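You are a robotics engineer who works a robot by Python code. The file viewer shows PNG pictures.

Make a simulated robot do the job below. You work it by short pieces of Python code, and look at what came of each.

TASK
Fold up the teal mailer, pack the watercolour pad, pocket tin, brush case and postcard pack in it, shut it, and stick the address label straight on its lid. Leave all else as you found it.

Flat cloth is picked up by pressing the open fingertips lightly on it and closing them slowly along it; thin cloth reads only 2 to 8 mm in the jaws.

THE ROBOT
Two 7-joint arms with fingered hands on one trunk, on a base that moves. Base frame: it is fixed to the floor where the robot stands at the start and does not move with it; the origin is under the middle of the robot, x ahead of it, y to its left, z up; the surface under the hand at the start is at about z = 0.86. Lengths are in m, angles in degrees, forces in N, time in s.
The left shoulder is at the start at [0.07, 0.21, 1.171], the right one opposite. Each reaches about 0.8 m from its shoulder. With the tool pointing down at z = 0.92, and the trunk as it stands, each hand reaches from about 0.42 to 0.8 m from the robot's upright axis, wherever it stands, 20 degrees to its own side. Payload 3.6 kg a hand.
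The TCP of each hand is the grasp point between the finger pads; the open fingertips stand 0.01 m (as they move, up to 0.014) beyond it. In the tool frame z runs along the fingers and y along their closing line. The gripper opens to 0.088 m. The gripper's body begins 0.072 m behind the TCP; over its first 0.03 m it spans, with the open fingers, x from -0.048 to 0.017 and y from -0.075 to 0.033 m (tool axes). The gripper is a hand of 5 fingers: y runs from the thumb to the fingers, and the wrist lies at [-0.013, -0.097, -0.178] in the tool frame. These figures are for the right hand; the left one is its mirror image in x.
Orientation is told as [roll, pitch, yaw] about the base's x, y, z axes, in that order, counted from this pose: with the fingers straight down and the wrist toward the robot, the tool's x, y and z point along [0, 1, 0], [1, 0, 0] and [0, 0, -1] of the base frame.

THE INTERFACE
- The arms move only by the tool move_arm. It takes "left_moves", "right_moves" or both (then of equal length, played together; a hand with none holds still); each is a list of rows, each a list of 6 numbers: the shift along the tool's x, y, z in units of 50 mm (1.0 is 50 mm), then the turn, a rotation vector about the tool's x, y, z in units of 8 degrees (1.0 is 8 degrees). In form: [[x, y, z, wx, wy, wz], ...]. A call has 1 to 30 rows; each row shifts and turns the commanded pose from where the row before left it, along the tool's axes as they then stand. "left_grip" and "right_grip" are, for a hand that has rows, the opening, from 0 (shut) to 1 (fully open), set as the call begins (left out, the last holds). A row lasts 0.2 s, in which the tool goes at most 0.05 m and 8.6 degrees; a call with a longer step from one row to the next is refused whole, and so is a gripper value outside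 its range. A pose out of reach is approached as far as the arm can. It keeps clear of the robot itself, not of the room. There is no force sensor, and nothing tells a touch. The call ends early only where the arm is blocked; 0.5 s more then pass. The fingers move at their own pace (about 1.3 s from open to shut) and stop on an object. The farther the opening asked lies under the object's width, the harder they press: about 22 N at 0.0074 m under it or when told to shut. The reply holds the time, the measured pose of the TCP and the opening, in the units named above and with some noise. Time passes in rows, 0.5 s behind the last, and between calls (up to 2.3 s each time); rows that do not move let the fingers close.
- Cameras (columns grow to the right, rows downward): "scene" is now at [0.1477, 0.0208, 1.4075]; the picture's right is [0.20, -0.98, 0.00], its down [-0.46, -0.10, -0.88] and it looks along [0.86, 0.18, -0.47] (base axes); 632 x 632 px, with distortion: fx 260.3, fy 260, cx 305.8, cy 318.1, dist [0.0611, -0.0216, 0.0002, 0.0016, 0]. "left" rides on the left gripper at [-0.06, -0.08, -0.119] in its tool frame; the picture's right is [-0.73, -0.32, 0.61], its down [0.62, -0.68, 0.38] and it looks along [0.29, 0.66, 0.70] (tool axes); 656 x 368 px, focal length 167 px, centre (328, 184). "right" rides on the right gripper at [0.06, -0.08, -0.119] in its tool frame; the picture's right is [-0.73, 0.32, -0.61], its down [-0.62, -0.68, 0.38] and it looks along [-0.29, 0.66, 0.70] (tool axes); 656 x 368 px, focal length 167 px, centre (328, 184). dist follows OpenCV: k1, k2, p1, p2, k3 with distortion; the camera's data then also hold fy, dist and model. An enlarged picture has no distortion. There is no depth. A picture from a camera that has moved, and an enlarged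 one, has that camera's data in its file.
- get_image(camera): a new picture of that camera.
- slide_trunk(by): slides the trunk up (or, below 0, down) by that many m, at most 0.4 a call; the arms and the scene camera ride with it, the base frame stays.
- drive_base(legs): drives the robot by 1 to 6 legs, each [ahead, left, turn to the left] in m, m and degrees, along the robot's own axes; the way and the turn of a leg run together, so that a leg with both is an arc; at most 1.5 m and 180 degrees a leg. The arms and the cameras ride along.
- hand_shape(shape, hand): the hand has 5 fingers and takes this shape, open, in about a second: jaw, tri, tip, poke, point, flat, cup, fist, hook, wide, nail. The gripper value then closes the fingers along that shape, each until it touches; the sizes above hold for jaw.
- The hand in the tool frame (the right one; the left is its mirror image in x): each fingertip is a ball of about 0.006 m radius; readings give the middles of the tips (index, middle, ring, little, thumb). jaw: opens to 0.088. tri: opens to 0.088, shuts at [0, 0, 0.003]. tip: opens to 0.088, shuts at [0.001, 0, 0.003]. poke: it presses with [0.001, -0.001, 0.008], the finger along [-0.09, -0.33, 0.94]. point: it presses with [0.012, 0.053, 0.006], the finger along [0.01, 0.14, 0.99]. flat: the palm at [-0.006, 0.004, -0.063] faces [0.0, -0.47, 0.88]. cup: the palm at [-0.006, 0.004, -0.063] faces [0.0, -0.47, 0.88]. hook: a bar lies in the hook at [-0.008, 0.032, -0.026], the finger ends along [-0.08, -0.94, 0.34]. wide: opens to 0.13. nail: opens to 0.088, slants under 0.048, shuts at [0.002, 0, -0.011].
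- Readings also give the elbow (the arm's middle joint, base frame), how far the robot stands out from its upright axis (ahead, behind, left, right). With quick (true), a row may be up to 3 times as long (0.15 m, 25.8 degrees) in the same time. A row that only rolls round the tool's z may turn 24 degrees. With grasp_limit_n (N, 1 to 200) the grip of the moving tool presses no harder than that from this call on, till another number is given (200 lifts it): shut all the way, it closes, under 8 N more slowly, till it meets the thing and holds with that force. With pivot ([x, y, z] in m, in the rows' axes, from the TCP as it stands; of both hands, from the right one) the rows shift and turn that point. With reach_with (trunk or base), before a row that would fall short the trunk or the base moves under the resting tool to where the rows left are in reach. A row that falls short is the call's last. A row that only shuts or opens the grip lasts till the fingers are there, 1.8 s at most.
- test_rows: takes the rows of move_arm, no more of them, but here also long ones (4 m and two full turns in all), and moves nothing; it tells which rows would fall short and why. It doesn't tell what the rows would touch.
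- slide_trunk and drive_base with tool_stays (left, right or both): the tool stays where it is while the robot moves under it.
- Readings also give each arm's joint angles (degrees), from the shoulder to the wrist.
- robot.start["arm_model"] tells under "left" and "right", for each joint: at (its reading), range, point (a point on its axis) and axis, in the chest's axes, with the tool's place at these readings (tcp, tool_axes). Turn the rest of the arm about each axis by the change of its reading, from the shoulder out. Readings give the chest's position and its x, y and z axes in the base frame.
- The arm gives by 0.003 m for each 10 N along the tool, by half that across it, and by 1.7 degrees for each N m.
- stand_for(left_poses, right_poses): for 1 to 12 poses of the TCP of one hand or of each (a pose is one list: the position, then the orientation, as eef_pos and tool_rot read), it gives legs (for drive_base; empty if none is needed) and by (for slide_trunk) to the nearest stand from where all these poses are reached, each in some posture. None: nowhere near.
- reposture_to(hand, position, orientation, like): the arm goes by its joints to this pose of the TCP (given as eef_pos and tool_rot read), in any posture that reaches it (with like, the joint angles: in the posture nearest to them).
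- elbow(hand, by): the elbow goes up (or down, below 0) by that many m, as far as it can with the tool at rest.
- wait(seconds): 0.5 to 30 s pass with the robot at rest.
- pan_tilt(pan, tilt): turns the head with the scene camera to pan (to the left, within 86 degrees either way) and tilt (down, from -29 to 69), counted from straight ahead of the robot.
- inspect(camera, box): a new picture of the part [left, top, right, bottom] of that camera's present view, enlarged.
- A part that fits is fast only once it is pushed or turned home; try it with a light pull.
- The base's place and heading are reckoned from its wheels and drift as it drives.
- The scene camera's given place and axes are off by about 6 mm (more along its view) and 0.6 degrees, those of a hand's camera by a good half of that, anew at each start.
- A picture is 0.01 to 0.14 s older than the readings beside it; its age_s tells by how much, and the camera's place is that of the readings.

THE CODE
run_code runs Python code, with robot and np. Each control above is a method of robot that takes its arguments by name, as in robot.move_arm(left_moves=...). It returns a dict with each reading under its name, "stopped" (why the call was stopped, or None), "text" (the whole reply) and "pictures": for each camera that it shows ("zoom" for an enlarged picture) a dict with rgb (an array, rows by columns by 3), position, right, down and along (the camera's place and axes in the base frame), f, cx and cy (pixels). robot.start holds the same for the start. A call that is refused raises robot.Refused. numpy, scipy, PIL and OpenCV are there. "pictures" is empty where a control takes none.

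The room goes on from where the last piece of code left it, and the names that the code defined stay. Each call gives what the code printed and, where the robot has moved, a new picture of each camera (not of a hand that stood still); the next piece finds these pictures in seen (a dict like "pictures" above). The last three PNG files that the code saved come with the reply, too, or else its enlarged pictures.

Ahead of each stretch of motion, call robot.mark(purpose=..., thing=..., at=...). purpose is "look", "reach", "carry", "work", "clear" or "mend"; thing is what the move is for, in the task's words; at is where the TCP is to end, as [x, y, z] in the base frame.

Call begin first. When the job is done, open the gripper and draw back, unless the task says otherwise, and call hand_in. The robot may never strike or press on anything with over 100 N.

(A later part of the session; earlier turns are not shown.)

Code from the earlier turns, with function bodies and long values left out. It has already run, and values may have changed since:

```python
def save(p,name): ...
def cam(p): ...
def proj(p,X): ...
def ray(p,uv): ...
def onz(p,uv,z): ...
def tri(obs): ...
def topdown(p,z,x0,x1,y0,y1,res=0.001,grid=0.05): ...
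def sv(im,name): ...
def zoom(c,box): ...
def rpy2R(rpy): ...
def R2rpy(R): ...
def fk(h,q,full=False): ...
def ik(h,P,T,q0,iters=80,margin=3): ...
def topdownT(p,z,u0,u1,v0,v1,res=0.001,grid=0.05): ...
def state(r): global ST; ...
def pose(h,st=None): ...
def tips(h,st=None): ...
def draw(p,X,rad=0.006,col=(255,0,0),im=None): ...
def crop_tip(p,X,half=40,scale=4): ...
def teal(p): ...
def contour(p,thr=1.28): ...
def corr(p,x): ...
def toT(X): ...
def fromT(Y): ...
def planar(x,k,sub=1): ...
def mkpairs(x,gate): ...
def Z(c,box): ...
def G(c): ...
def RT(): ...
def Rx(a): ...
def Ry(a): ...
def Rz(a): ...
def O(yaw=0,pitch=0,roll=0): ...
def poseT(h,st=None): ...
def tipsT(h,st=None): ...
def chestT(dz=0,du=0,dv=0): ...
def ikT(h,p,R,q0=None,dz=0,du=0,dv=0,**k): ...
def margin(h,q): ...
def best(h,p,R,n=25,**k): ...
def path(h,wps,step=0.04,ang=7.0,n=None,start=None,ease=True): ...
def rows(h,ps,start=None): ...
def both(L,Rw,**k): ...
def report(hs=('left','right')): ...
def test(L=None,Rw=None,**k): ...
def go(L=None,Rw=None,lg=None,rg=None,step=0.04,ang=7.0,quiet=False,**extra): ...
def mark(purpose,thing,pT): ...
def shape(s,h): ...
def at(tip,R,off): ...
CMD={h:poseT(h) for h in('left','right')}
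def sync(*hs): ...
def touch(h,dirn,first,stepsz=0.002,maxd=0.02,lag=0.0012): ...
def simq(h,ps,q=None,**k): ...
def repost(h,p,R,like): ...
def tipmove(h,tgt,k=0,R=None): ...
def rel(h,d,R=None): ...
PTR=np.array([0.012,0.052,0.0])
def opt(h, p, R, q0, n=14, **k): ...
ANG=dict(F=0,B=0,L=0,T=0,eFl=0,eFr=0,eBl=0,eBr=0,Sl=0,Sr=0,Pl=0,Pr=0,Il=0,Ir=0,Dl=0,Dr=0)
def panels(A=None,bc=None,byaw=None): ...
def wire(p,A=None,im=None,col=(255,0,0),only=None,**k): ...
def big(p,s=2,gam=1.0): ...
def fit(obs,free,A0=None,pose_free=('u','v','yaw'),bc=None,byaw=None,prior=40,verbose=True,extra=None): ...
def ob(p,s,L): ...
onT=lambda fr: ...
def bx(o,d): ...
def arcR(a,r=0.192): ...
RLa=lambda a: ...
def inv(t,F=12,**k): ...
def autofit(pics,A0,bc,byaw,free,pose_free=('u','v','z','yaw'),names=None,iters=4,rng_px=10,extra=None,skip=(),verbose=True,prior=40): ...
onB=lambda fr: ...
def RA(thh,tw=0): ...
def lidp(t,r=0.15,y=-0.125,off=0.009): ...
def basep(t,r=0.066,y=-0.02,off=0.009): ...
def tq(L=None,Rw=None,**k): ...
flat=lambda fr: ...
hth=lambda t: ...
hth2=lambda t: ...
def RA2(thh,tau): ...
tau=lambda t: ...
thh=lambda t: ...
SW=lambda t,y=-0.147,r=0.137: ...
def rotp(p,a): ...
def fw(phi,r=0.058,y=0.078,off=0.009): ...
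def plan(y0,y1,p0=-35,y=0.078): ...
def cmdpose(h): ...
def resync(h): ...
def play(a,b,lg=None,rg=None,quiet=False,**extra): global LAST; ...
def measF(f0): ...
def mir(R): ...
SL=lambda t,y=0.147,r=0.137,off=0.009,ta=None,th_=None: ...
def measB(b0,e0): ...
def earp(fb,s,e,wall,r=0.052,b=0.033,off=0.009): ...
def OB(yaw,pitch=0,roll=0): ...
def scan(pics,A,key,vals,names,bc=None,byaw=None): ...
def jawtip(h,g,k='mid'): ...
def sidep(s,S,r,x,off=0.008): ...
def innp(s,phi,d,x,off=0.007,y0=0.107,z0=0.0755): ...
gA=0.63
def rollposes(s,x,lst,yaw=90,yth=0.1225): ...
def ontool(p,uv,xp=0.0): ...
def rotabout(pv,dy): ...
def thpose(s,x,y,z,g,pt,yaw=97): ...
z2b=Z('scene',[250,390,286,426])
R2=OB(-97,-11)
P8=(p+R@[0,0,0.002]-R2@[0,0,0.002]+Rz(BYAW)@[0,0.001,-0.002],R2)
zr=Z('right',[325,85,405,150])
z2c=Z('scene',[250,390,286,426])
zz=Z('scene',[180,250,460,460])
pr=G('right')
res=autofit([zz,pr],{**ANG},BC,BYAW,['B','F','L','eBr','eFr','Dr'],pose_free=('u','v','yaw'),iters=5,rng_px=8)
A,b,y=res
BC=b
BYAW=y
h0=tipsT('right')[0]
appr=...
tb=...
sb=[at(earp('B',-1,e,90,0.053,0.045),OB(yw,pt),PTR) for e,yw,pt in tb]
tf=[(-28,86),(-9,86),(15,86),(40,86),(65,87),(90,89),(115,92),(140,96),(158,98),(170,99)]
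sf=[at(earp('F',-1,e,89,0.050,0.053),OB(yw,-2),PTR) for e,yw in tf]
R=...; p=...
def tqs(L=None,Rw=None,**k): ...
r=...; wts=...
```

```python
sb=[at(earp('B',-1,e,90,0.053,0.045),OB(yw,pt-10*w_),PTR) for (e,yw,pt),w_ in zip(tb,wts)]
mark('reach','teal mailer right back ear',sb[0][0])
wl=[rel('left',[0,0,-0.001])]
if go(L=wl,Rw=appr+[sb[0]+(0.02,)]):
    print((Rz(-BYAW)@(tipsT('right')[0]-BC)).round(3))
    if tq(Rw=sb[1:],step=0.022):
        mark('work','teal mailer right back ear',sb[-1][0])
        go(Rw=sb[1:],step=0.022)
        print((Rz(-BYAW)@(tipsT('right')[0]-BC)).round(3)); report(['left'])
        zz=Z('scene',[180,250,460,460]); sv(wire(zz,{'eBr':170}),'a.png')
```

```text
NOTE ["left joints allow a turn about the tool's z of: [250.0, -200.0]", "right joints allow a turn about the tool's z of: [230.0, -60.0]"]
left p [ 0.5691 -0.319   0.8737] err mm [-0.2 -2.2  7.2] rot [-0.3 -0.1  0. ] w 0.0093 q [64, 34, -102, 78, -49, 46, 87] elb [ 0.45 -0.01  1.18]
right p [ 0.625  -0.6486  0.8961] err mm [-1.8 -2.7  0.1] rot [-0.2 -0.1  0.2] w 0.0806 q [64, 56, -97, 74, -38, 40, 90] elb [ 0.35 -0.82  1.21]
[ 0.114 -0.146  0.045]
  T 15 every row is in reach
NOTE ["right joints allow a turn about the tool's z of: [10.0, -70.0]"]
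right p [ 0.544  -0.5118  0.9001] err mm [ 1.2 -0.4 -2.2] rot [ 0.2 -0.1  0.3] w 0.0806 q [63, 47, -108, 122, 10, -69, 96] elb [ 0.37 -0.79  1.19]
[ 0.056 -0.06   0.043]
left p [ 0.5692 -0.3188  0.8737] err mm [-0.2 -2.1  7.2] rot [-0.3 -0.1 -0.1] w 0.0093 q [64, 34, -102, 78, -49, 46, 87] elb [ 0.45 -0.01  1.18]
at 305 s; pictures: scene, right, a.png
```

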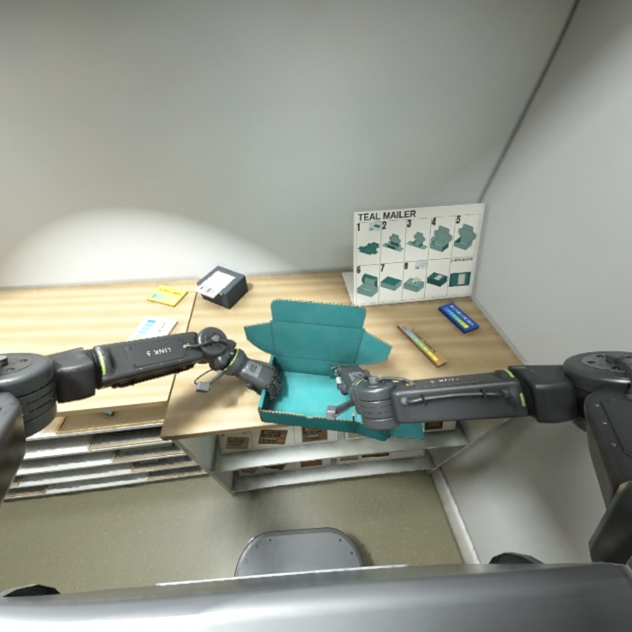

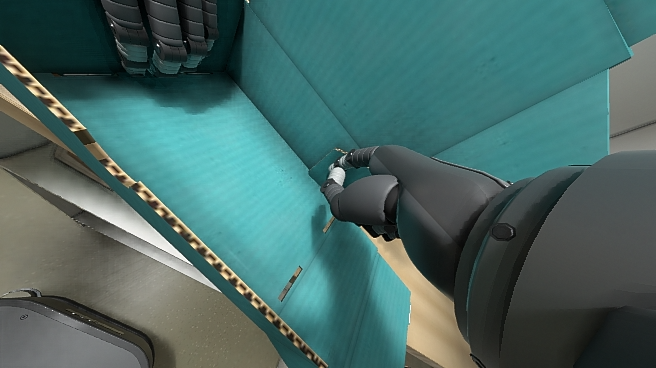

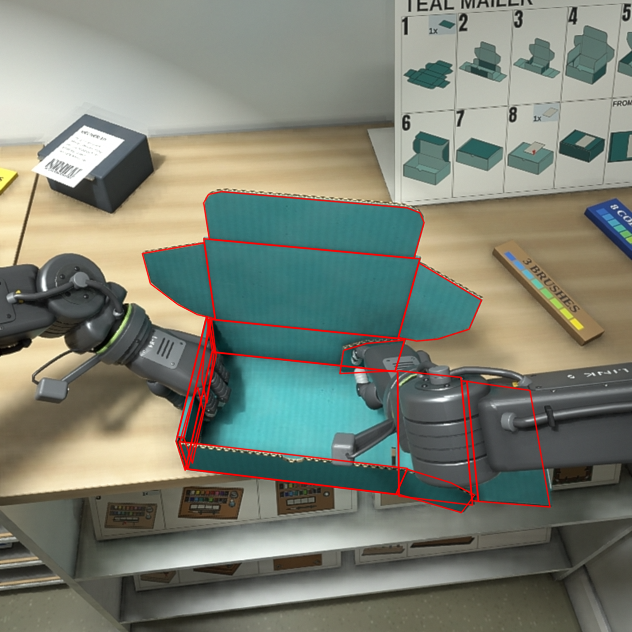

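```python
tbk=[(150,20,-3),(120,35,-4),(92,50,-4)]
back=[at(earp('B',-1,e,90,0.053,0.047),OB(yw,pt),PTR)+(0.025,) for e,yw,pt in tbk]
tofr=[at(bx(BC,[-0.015,-0.165,0.054]),OB(68,-3),PTR),at(bx(BC,[-0.06,-0.198,0.054]),OB(80,-2),PTR),at(bx(BC,[-0.098,-0.192,0.054]),OB(85,-2),PTR),sf[0]+(0.03,)]
ok=tq(Rw=back+tofr+sf[1:]); q=simq('right',path('right',back+tofr+sf[1:]))
if ok:
    r=robot.wait(seconds=1.5); state(r)
    mark('reach','teal mailer right front ear',sf[0][0])
    go(Rw=back+tofr)
    print((Rz(-BYAW)@(tipsT('right')[0]-BC)).round(3))
    zz=Z('scene',[180,250,460,460]); pr=G('right')
    ANG['eBr']=scan([zz,pr],ANG,'eBr',np.arange(60,130,1.),['eBr']); print(ANG['eBr'])
    sv(wire(zz),'a.png'); sv(wire(pr),'b.png')
```

```text
T 18 every row is in reach
0 [  64   50 -109  123    9  -66   94] 0.0 [ 0.37 -0.8   1.19]
3 [  68   63 -116  125    6  -41   78] 0.0 [ 0.32 -0.84  1.23]
6 [  88   69 -135  119   22  -14   49] 0.0 [ 0.3  -0.86  1.27]
9 [  88   81 -133  115  114  -20  -64] 0.0 [ 0.24 -0.87  1.28]
12 [  88   78 -136  123  101  -20  -57] 0.0 [ 0.25 -0.87  1.28]
15 [  86   62 -127  108  120  -24  -67] 0.0 [ 0.33 -0.84  1.27]
17 [  87   54 -129  110  116  -23  -64] 0.0 [ 0.37 -0.82  1.27]
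NOTE ["right joints allow a turn about the tool's z of: [10.0, -190.0]"]
right p [ 0.4178 -0.6059  0.9084] err mm [ 0.6  0.3 -2.2] rot [-0.   0.2  0.1] w 0.0806 q [15, 80, -56, 123, 90, -33, -52] elb [ 0.21 -0.87  1.23]
[-0.103 -0.15   0.05 ]
96.0
at 312 s; pictures: scene, right, a.png, b.png
```

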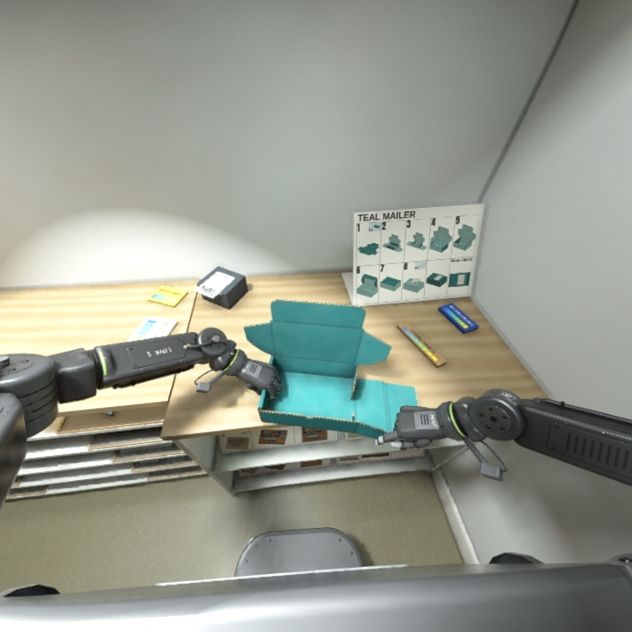

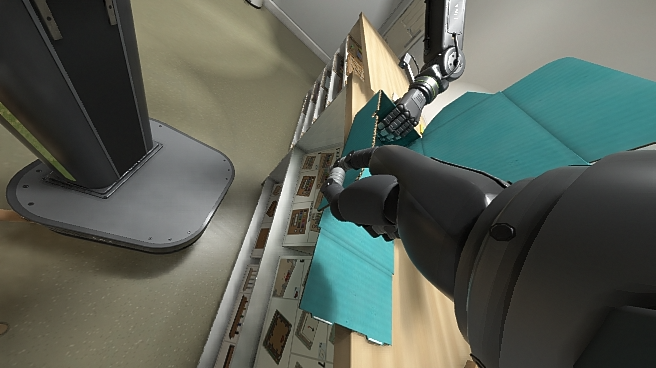

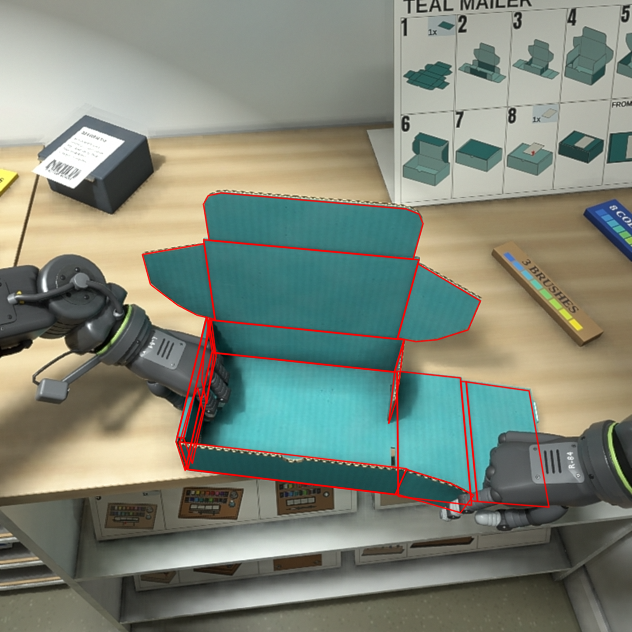

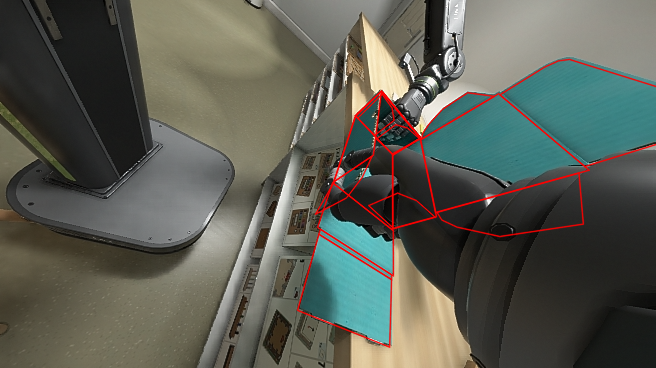

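```python
sf=[at(earp('F',-1,e,89,0.050,0.055),OB(yw,-1),PTR) for e,yw in tf]
if tq(Rw=sf[1:],step=0.02):
    mark('work','teal mailer right front ear',sf[-1][0])
    go(Rw=sf[1:],step=0.02)
    print((Rz(-BYAW)@(tipsT('right')[0]-BC)).round(3)); report(['left'])
    zz=Z('scene',[220,330,420,460]); sv(wire(zz,{'eFr':170}),'a.png'); save(zz,'b.png')
```

```text
T 10 every row is in reach
NOTE ["right joints allow a turn about the tool's z of: [90.0, -180.0]"]
right p [ 0.4953 -0.5324  0.9123] err mm [-0.7 -1.6 -2.1] rot [-0.  -0.1  0.2] w 0.0 q [30, 56, -57, 111, 85, -56, -53] elb [ 0.28 -0.82  1.14]
[-0.055 -0.063  0.053]
left p [ 0.5693 -0.319   0.8737] err mm [-0.  -2.2  7.2] rot [-0.3 -0.2  0. ] w 0.0093 q [64, 34, -102, 78, -49, 46, 87] elb [ 0.45 -0.01  1.18]
at 314 s; pictures: scene, right, a.png, b.png
```

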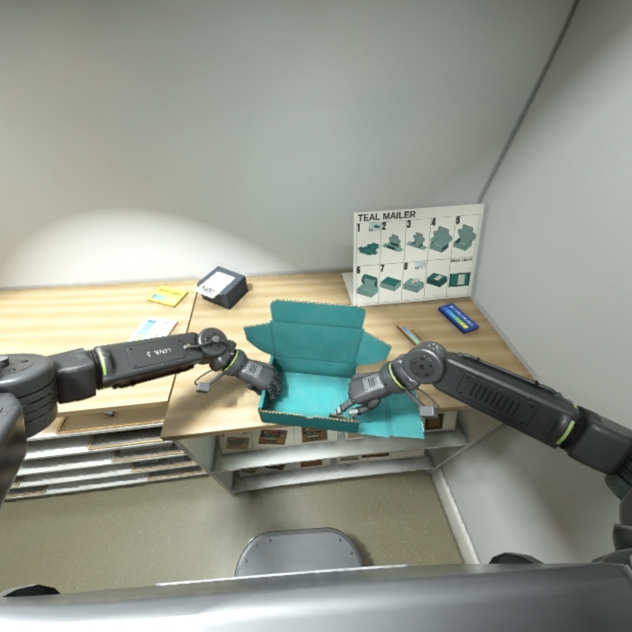

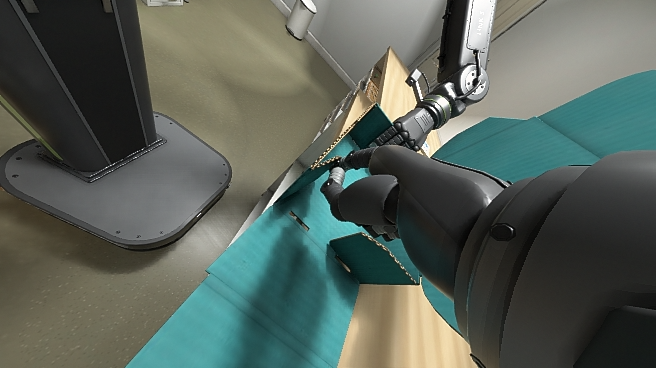

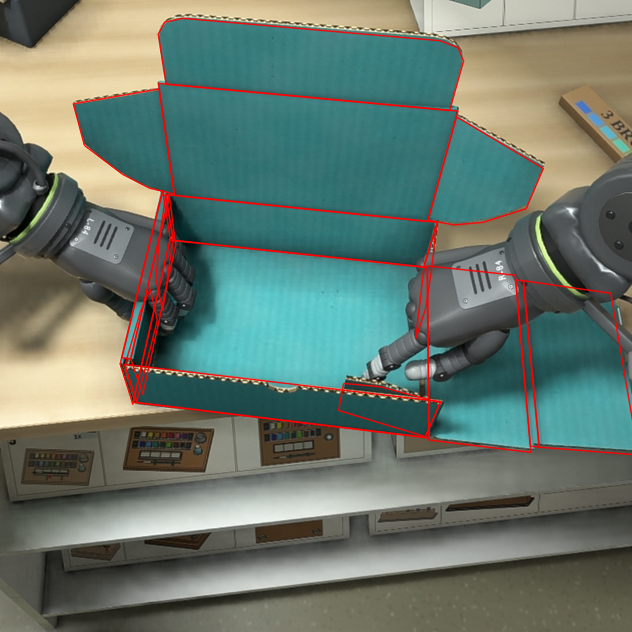

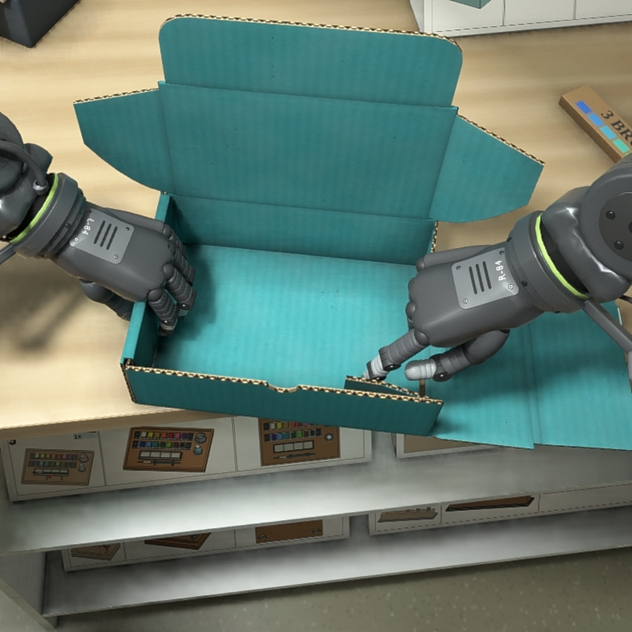

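```python
mark('clear','teal mailer left side wall',CMD['left'][0])
play([CMD['left']]*3,None,lg=0.45)
zr=Z('right',[330,90,430,160]); sv(big(zr,1,0.45),'a.png'); z2=Z('scene',[250,380,296,426]); sv(big(z2,1,0.55),'b.png')
IXR=jawtip('right',gA,'idx')
ret=[s_+(0.025,) for s_ in sf[8:4:-1]]+[at(bx(BC,[-0.028,-0.16,0.058]),OB(86,-3),PTR),at(bx(BC,[-0.075,-0.215,0.05]),OB(62,-24),PTR),at(bx(BC,[-0.115,-0.228,0.025]),OB(42,-48),PTR),at(bx(BC,[-0.095,-0.228,-0.022]),OB(34,-64),IXR)]
liftR=[at(bx(BC,[-0.045,-0.225,-0.016]),OB(34,-66),IXR)+(0.02,),at(sidep(-1,10,0.112,-0.036),OB(38,-66),IXR),at(sidep(-1,27,0.112,-0.028),OB(48,-60),IXR),at(sidep(-1,46,0.112,-0.02),OB(63,-51),IXR),at(sidep(-1,66,0.112,-0.016),OB(78,-41),IXR),at(sidep(-1,86,0.114,-0.014),OB(88,-35),IXR)]
overR=[at(innp(-1,ph,d,-0.014),OB(92,pt),IXR) for ph,d,pt in [(-65,0.044,-33),(-42,0.046,-32),(-20,0.047,-30),(0,0.047,-27)]]
print(tq(Rw=ret),tq(Rw=ret+liftR+overR)); q=simq('right',path('right',ret+liftR+overR))
for p,R in ret[-1:]+liftR: print((p+R@IXR).round(3),(p+R@[-0.023,0.034,0]).round(3),(p+R@[-0.036,0.034,-0.011]).round(3),(p+R@jawtip('right',gA,'th')).round(3))
```

```text
NOTE ["left joints allow a turn about the tool's z of: [250.0, -200.0]"]
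left p [ 0.5684 -0.3207  0.8752] err mm [-0.9 -4.   8.7] rot [-0.2 -0.   0.1] w 0.0389 q [64, 34, -102, 78, -49, 46, 87] elb [ 0.45 -0.02  1.18]
  T 17 every row is in reach
  T 31 every row is in reach
True True
0 [ 31  56 -56 109  86 -56 -53] 0.0 [ 0.28 -0.82  1.14]
3 [ 23  68 -51 109  96 -47 -58] 0.0 [ 0.24 -0.85  1.18]
6 [ -4  82 -41 112 138 -21 -96] 0.0 [ 0.18 -0.88  1.23]
9 [ -49   61    1  108  157  -27 -126] 0.0 [ 0.08 -0.84  1.18]
12 [ -48   35    5   98  161  -43 -141] 0.0 [ 0.01 -0.74  1.11]
15 [ -32   17    7   72  161  -67 -150] 0.0 [ 0.05 -0.66  1.04]
18 [ -23   17    6   66  161  -68 -149] 0.0 [ 0.09 -0.66  1.02]
21 [ -27   34    1   86  156  -55 -131] 0.0 [ 0.08 -0.74  1.06]
24 [ -20   51   -8   94  149  -51 -116] 0.0 [ 0.13 -0.81  1.11]
27 [  2  60 -27  99 135 -53 -97] 0.0 [ 0.2  -0.83  1.14]
30 [ 18  52 -43 100 115 -49 -80] 0.0 [ 0.25 -0.81  1.11]
[ 0.413 -0.631  0.838] [ 0.421 -0.658  0.839] [ 0.417 -0.673  0.844] [ 0.387 -0.646  0.778]
Traceback (most recent call last):
  File "code157", line 9, in <module>
    for p,R in ret[-1:]+liftR: print((p+R@IXR).round(3),(p+R@[-0.023,0.034,0]).round(3),(p+R@[-0.036,0.034,-0.011]).round(3),(p+R@jawtip('right',gA,'th')).round(3))
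        ^^^
ValueError: too many values to unpack (expected 2)
at 317 s; pictures: scene, right, left, a.png, b.png
```

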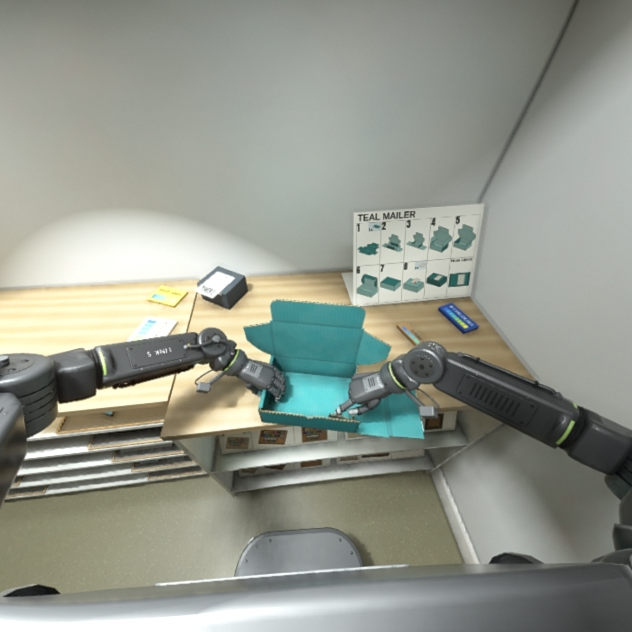

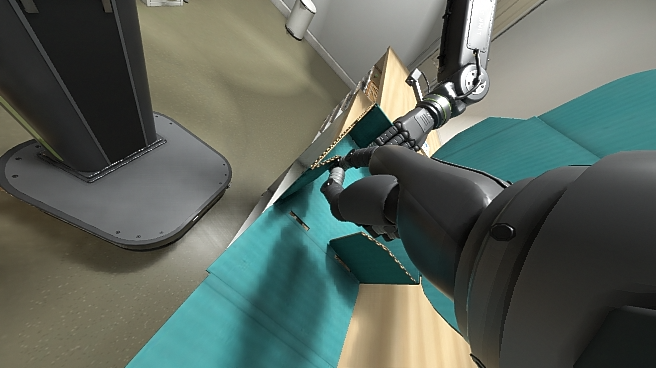

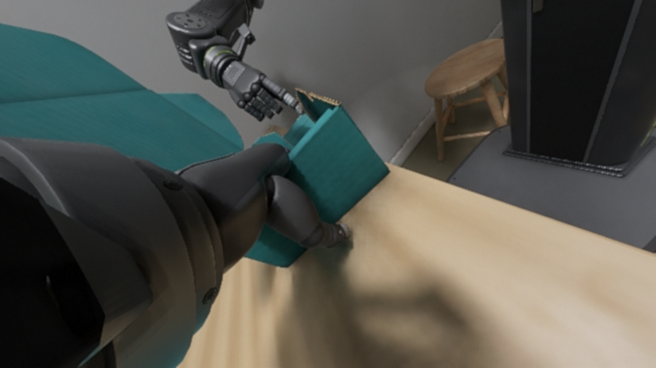

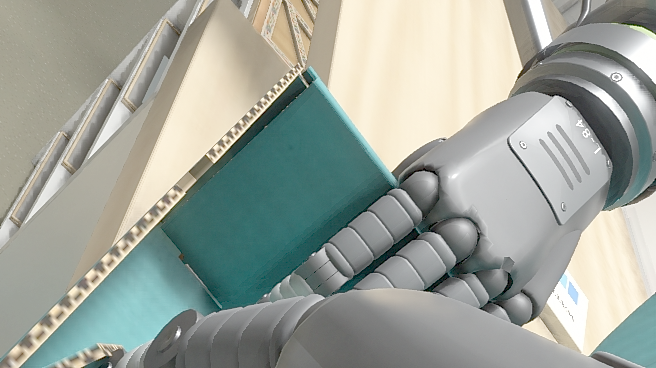

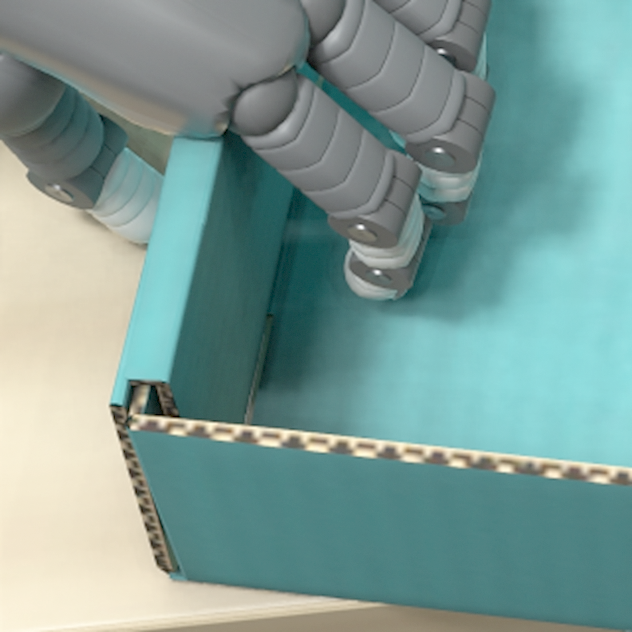

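```python
mark('reach','teal mailer right side wall',ret[-1][0])
go(Rw=ret[:5])
R=OB(-90,-6)
wl=[rel('left',[0,0,0.012])+(0.008,),(bx(BC,[-0.008,0.108,0.06]),OB(-94,-9)),(bx(BC,[-0.008,0.10,0.098]),R),(bx(BC,[-0.008,0.065,0.10]),R)]
if tq(L=wl,Rw=ret[5:]): go(L=wl,Rw=ret[5:],lg=0.6)
zz=Z('scene',[200,300,440,460]); pl=G('left'); pr=G('right')
res=autofit([zz,pl],{**ANG,'eFr':92},BC,BYAW,['B','F','eBr','eFr'],pose_free=('u','v','yaw'),iters=5,rng_px=8)
sv(wire(zz,res[0],bc=res[1],byaw=res[2]),'a.png'); z2=Z('scene',[250,360,316,426]); sv(big(z2,1,0.55),'b.png')
```

```text
NOTE ["right joints allow a turn about the tool's z of: [20.0, -170.0]"]
right p [ 0.4905 -0.6336  0.9133] err mm [ 0.8 -1.5 -2. ] rot [-0.1  0.   0.1] w 0.0805 q [22, 72, -52, 109, 100, -44, -62] elb [ 0.23 -0.86  1.2 ]
  T 13 every row is in reach
NOTE ["left joints allow a turn about the tool's z of: [360.0, -20.0]", "right joints allow a turn about the tool's z of: [140.0, -50.0]"]
left p [ 0.5608 -0.3655  0.9603] err mm [-0.4 -1.9  0.3] rot [-0.3  0.3  0.3] w 0.0524 q [82, 33, -111, 97, -60, 34, 120] elb [ 0.48 -0.02  1.25]
right p [ 0.3988 -0.6407  0.8083] err mm [-0.   1.  -0.5] rot [ 0.  -0.1  0. ] w 0.0805 q [-29, 9, 17, 68, 149, -73, -145] elb [ 0.06 -0.62  1.03]
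{'B': 90.9, 'F': 92.0, 'eBr': 96.2, 'eFr': 94.6} [ 0.5549 -0.431   0.86  ] -11.95 n 433 med 0.87
at 322 s; pictures: scene, right, left, a.png, b.png
```

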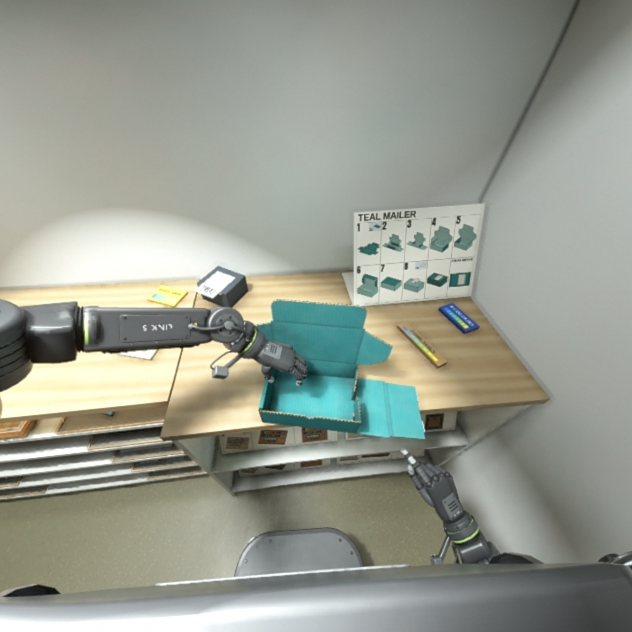

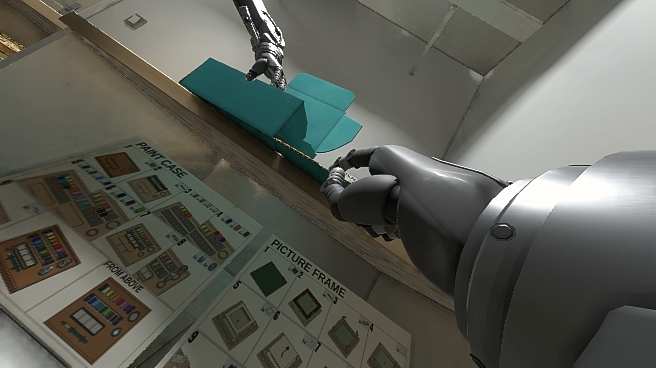

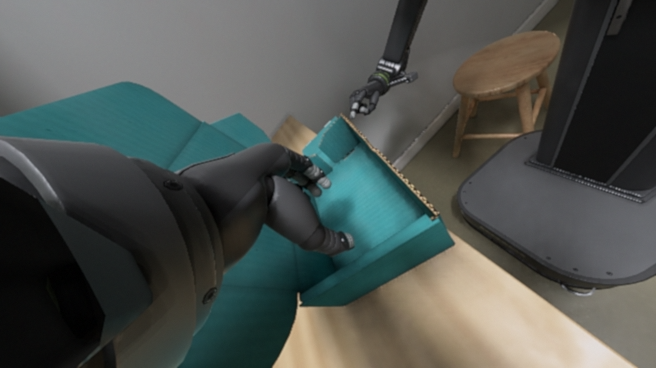

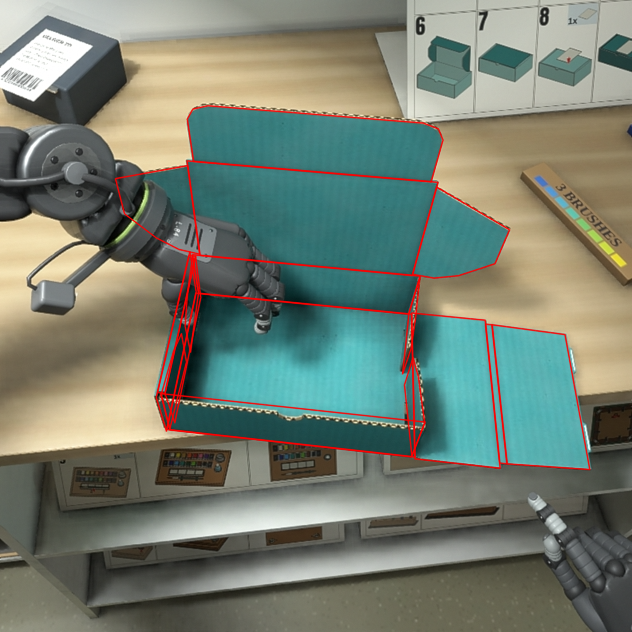

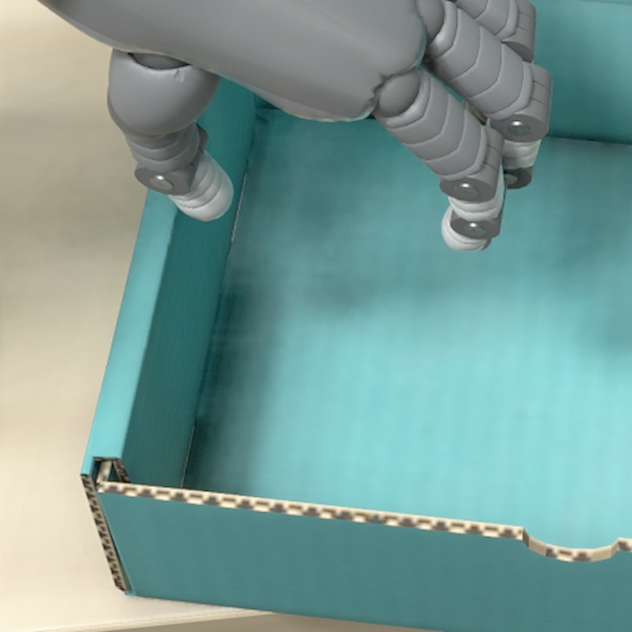

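```python
A,b,y=res; BC=b; BYAW=y; ANG.update(A); ANG['F']=90
R=OB(-88,0)
wl=[(bx(BC,[-0.010,0.034,0.075]),R),(bx(BC,[-0.010,0.028,0.016]),R)+(0.03,),(bx(BC,[-0.010,0.028,0.0025]),R)+(0.008,)]
mark('reach','teal mailer base',wl[-1][0])
if tq(L=wl):
    go(L=wl,lg=0.5)
    print(((tipsT('left')-BC)@Rz(BYAW)).round(3))
    mark('reach','teal mailer right side wall',CMD['right'][0])
    shape('jaw','right')
    zz=Z('scene',[200,300,460,470]); sv(wire(zz),'a.png'); print(((tipsT('right')-BC)@Rz(BYAW)).round(3))
```

```text
T 6 every row is in reach
NOTE ["left joints allow a turn about the tool's z of: [90.0, -10.0]"]
left p [ 0.5503 -0.4062  0.8727] err mm [-0.6 -4.7 10.2] rot [-0.4 -0.1  0.2] w 0.0431 q [76, 19, -120, 85, -66, 25, 127] elb [ 0.49 -0.09  1.22]
[[-0.014 -0.003  0.01 ]
 [ 0.    -0.002  0.01 ]
 [ 0.014 -0.005  0.012]
 [ 0.028 -0.006  0.023]
 [-0.011  0.054  0.01 ]]
right jaw [[0.0053, 0.0502, 0.0017], [-0.0087, 0.0458, 0.0041], [-0.0227, 0.039, 0.0026], [-0.0374, 0.0375, -0.0128], [0.0008, -0.0464, 0.003]] 0.0825
[[-0.094 -0.221 -0.007]
 [-0.086 -0.233 -0.012]
 [-0.082 -0.247 -0.017]
 [-0.086 -0.267 -0.012]
 [-0.126 -0.248 -0.094]]
at 325 s; pictures: scene, left, a.png
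```

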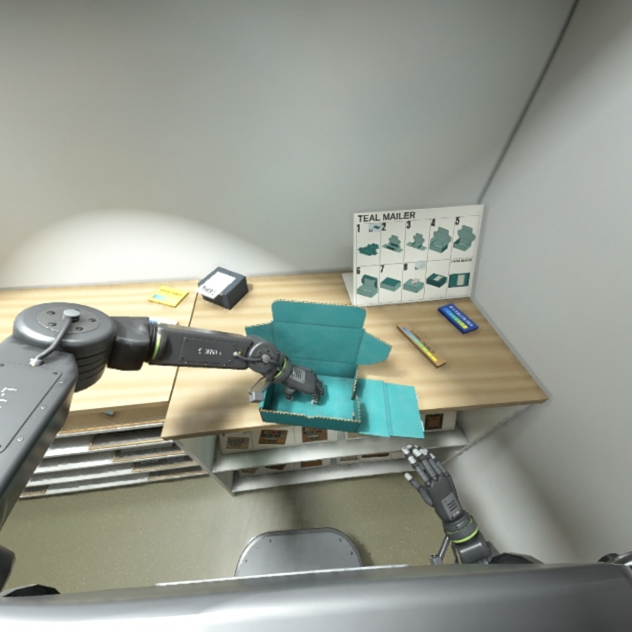

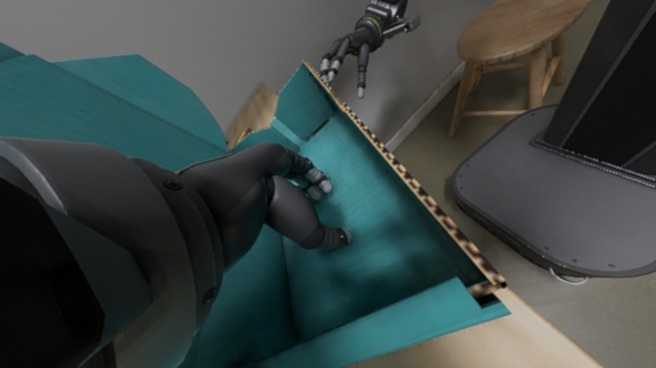

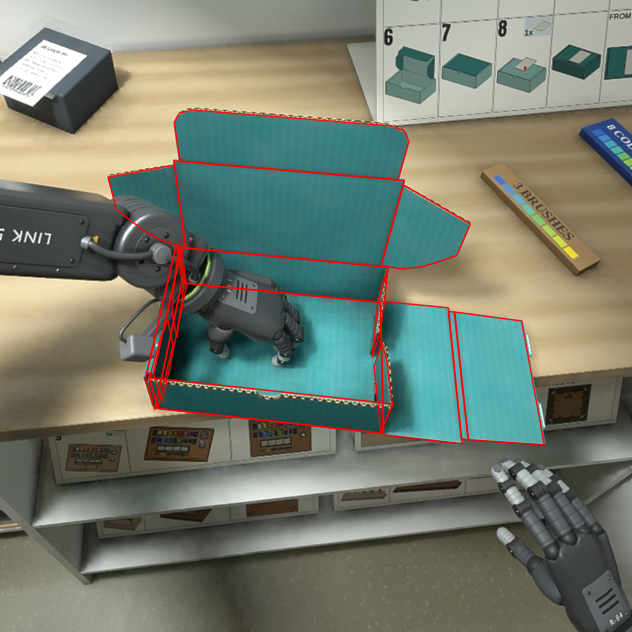

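```python
print(((panels()[0]['Dr']-BC)@Rz(BYAW)).round(3))
Rn=OB(30,-60)
w1=[at(bx(BC,[-0.09,-0.21,0.07]),OB(33,-63),IXR),at(bx(BC,[-0.03,-0.17,0.14]),Rn,IXR),at(bx(BC,[0.042,-0.156,0.152]),Rn,IXR),at(bx(BC,[0.072,-0.157,0.152]),Rn,IXR)+(0.015,)]
wl=[rel('left',[0,0,0.004])]
mark('work','teal mailer right dust flap',w1[-1][0])
if tq(Rw=w1,L=wl):
    go(Rw=w1,L=wl,rg=gA)
    print(((tipsT('right')-BC)@Rz(BYAW)).round(3))
    zz=Z('scene',[200,270,460,470]); pl=G('left'); pr=G('right')
    res=autofit([zz,pl,pr],{**ANG,'B':86,'Dr':8},BC,BYAW,['B','L','Dr'],pose_free=('u','v','yaw'),iters=5,rng_px=10)
    sv(wire(zz,res[0],bc=res[1],byaw=res[2]),'a.png'); print(((panels(*res)[0]['Dr']-res[1])@Rz(res[2])).round(3))
```

```text
[[ 0.071 -0.103  0.077]
 [ 0.065 -0.122  0.083]
 [ 0.059 -0.141  0.1  ]
 [ 0.052 -0.165  0.135]
 [ 0.052 -0.165  0.185]
 [ 0.071 -0.103  0.208]]
  T 10 every row is in reach
NOTE ["left joints allow a turn about the tool's z of: [90.0, -10.0]", "right joints allow a turn about the tool's z of: [80.0, -210.0]"]
left p [ 0.5507 -0.4055  0.8726] err mm [-0.2 -4.   6.1] rot [-0.2 -0.1  0.3] w 0.0433 q [77, 19, -120, 85, -66, 25, 128] elb [ 0.5  -0.09  1.22]
right p [ 0.5764 -0.6099  0.9831] err mm [ 0.1  0.3 -0.9] rot [-0.1  0.1  0.4] w 0.0563 q [-22, 21, 4, 110, 139, -20, -117] elb [ 0.1  -0.68  1.03]
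[[ 0.072 -0.157  0.15 ]
 [ 0.08  -0.168  0.15 ]
 [ 0.084 -0.182  0.153]
 [ 0.084 -0.196  0.159]
 [ 0.045 -0.178  0.092]]
{'B': 86.5, 'L': -5.6, 'Dr': 0.9} [ 0.5554 -0.4299  0.86  ] -12.14 n 439 med 1.08
[[ 0.077 -0.103  0.077]
 [ 0.077 -0.123  0.083]
 [ 0.08  -0.143  0.1  ]
 [ 0.085 -0.168  0.134]
 [ 0.093 -0.168  0.184]
 [ 0.097 -0.103  0.206]]
at 327 s; pictures: scene, right, a.png
```

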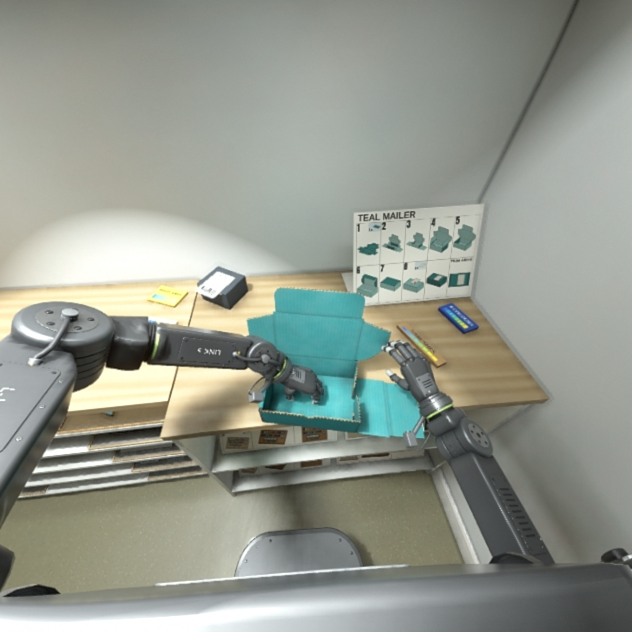

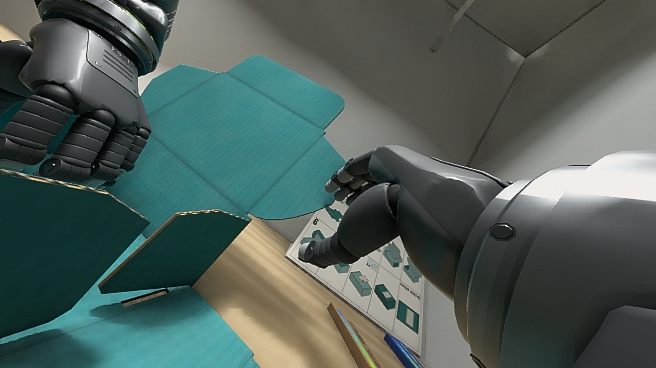

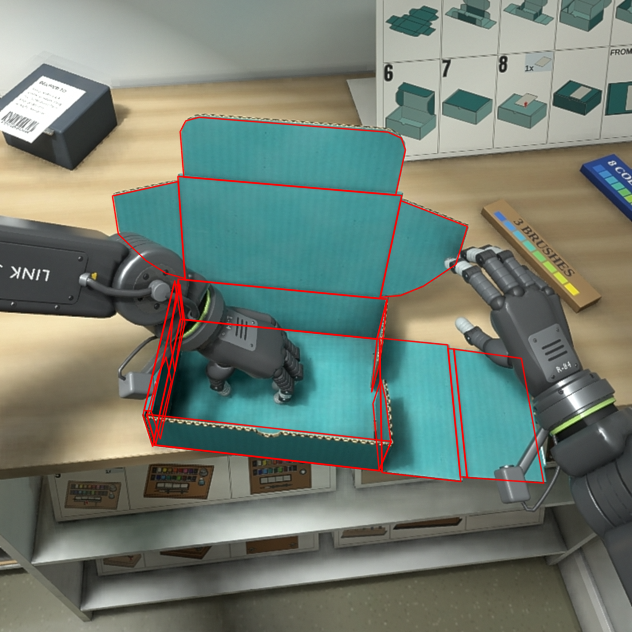

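```python
A,b,y=res; BC=b; BYAW=y; ANG.update(A)
w2=[at(bx(BC,[-0.02,-0.18,0.13]),Rn,IXR),at(bx(BC,[-0.092,-0.215,0.06]),OB(33,-63),IXR),at(bx(BC,[-0.098,-0.222,-0.012]),OB(34,-65),IXR),at(bx(BC,[-0.085,-0.222,-0.02]),OB(34,-65),IXR)+(0.02,)]
liftR=[at(bx(BC,[-0.045,-0.222,-0.015]),OB(34,-65),IXR)+(0.02,),at(sidep(-1,10,0.110,-0.037),OB(38,-65),IXR),at(sidep(-1,27,0.110,-0.029),OB(48,-60),IXR),at(sidep(-1,46,0.112,-0.021),OB(63,-51),IXR)]
for w_ in liftR: p,R=w_[:2]; print((p+R@IXR).round(3),(p+R@[-0.023,0.034,0]).round(3),(p+R@[-0.036,0.034,-0.011]).round(3),(p+R@jawtip('right',gA,'th')).round(3))
mark('reach','teal mailer right side wall',w2[-1][0])
if tq(Rw=w2+liftR):
    go(Rw=w2)
    zz=Z('scene',[200,270,460,470]); pl=G('left')
    res=autofit([zz,pl],{**ANG},BC,BYAW,['B','L','Dr'],pose_free=('u','v','yaw'),iters=5,rng_px=10)
    sv(wire(zz,res[0],bc=res[1],byaw=res[2]),'a.png'); print(((panels(*res)[0]['Dr']-res[1])@Rz(res[2])).round(3))
```

```text
[ 0.465 -0.638  0.845] [ 0.473 -0.664  0.846] [ 0.469 -0.68   0.851] [ 0.44  -0.653  0.784]
[ 0.472 -0.64   0.871] [ 0.483 -0.667  0.873] [ 0.479 -0.683  0.877] [ 0.448 -0.658  0.81 ]
[ 0.482 -0.634  0.903] [ 0.497 -0.658  0.904] [ 0.496 -0.674  0.91 ] [ 0.457 -0.658  0.845]
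[ 0.493 -0.618  0.935] [ 0.514 -0.637  0.937] [ 0.519 -0.652  0.944] [ 0.47  -0.655  0.883]
  T 16 every row is in reach
NOTE ["right joints allow a turn about the tool's z of: [140.0, -50.0]"]
right p [ 0.4119 -0.6404  0.81  ] err mm [-0.3 -0.5 -0.5] rot [ 0.  -0.2  0.3] w 0.057 q [-27, 9, 17, 67, 149, -74, -144] elb [ 0.07 -0.63  1.02]
{'B': 85.3, 'L': -3.1, 'Dr': 14.4} [ 0.5552 -0.4305  0.86  ] -12.04 n 382 med 0.82
[[ 0.078 -0.103  0.077]
 [ 0.074 -0.122  0.083]
 [ 0.072 -0.142  0.101]
 [ 0.07  -0.166  0.136]
 [ 0.077 -0.166  0.186]
 [ 0.096 -0.103  0.206]]
at 330 s; pictures: scene, right, a.png
```

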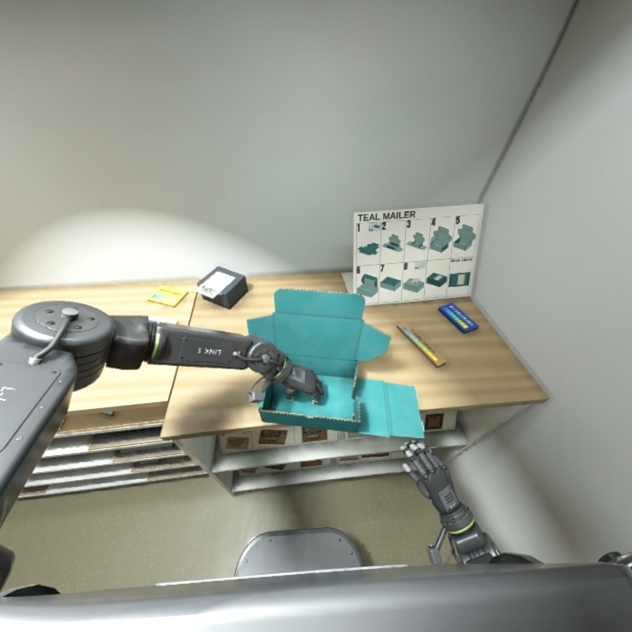

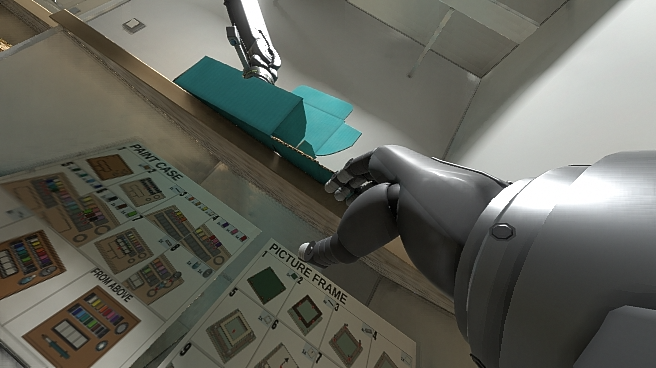

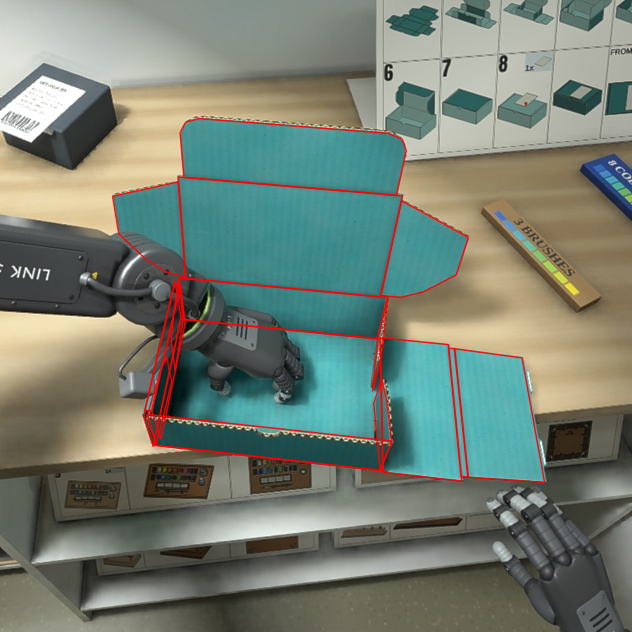

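```python
A,b,y=res; BC=b; BYAW=y; ANG.update(A)
w3=liftR+[at(sidep(-1,58,0.112,-0.018),OB(72,-45),IXR)]
mark('work','teal mailer right side wall',w3[-1][0])
if tq(Rw=w3,step=0.022):
    go(Rw=w3,step=0.022)
    zz=Z('scene',[200,270,460,470]); pl=G('left'); pr=G('right')
    res=autofit([zz,pl],{**ANG,'Sr':64,'Pr':2,'Ir':2},BC,BYAW,['Sr','Ir','Dr'],pose_free=('u','v','yaw'),iters=5,rng_px=12)
    sv(wire(zz,res[0],bc=res[1],byaw=res[2]),'a.png'); z2=Z('scene',[340,310,420,390]); sv(big(z2,1,0.6),'b.png'); sv(wire(pr,res[0],bc=res[1],byaw=res[2]),'c.png')
    print(((tipsT('right')-res[1])@Rz(res[2])).round(3))
```

```text
T 10 every row is in reach
NOTE ["right joints allow a turn about the tool's z of: [100.0, -110.0]"]
right p [ 0.4924 -0.6272  0.9271] err mm [ 0.8 -0.1 -1.6] rot [ 0.2 -0.3  0.2] w 0.057 q [-19, 42, 2, 94, 130, -61, -102] elb [ 0.13 -0.77  1.08]
{'Sr': 55.1, 'Ir': 10.4, 'Dr': 14.5} [ 0.5554 -0.4305  0.86  ] -12.08 n 384 med 0.76
[[-0.017 -0.18   0.088]
 [-0.004 -0.184  0.089]
 [ 0.009 -0.19   0.091]
 [ 0.019 -0.199  0.1  ]
 [-0.028 -0.227  0.04 ]]
at 332 s; pictures: scene, right, a.png, b.png, c.png
```

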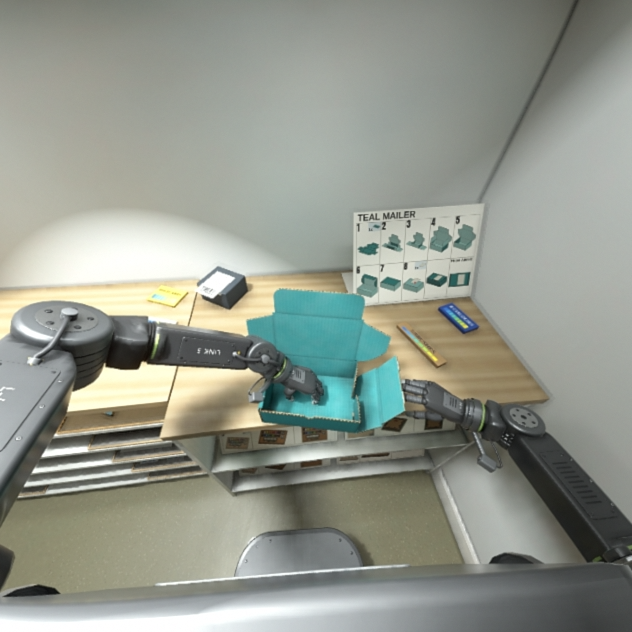

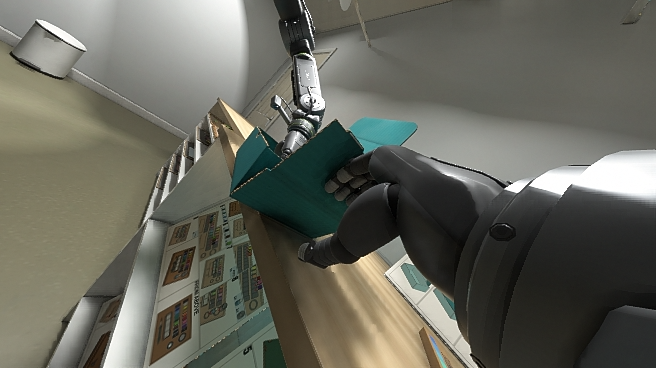

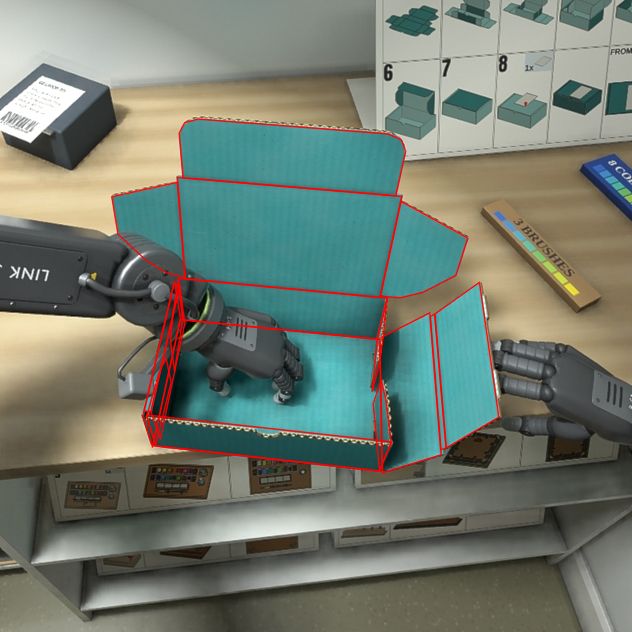

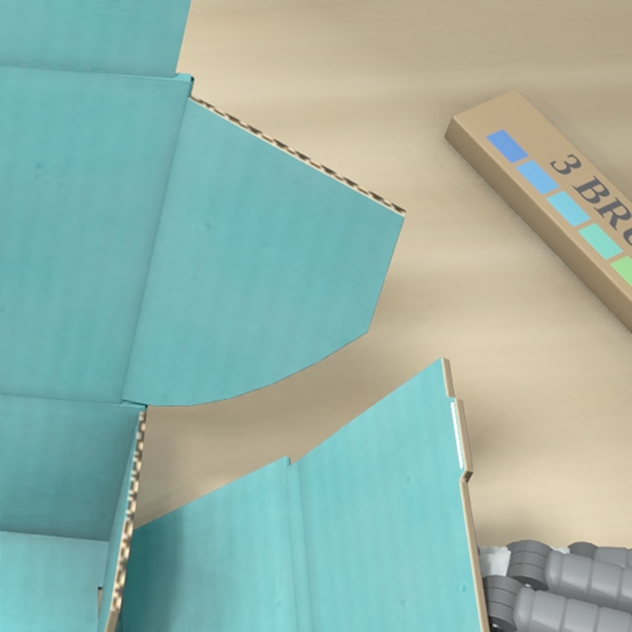

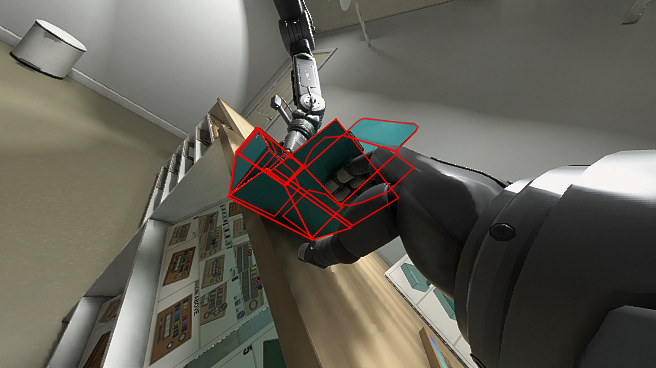

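```python
A,b,y=res; BC=b; BYAW=y; ANG.update(A)
w4=[at(sidep(-1,72,0.113,-0.015),OB(82,-39),IXR)]
if tq(Rw=w4,step=0.012):
    go(Rw=w4,step=0.012)
    zz=Z('scene',[200,270,460,470]); pl=G('left'); pr=G('right')
    res=autofit([zz,pl],{**ANG,'Sr':68,'Pr':6,'Ir':8},BC,BYAW,['Sr','Ir','Dr','L'],pose_free=('u','v','yaw'),iters=5,rng_px=12)
    sv(wire(zz,res[0],bc=res[1],byaw=res[2]),'a.png'); z2=Z('scene',[340,310,420,390]); sv(big(z2,1,0.6),'b.png')
```

```text
T 3 every row is in reach
NOTE ["right joints allow a turn about the tool's z of: [60.0, -120.0]"]
right p [ 0.5033 -0.6067  0.9438] err mm [ 0.1  1.  -1.9] rot [ 0.3 -0.2 -0.2] w 0.057 q [-10, 47, -5, 96, 125, -63, -94] elb [ 0.16 -0.79  1.09]
{'Sr': 69.0, 'Ir': 6.7, 'Dr': 14.7, 'L': -3.1} [ 0.5553 -0.4304  0.86  ] -11.98 n 370 med 0.8
at 333 s; pictures: scene, right, a.png, b.png
```

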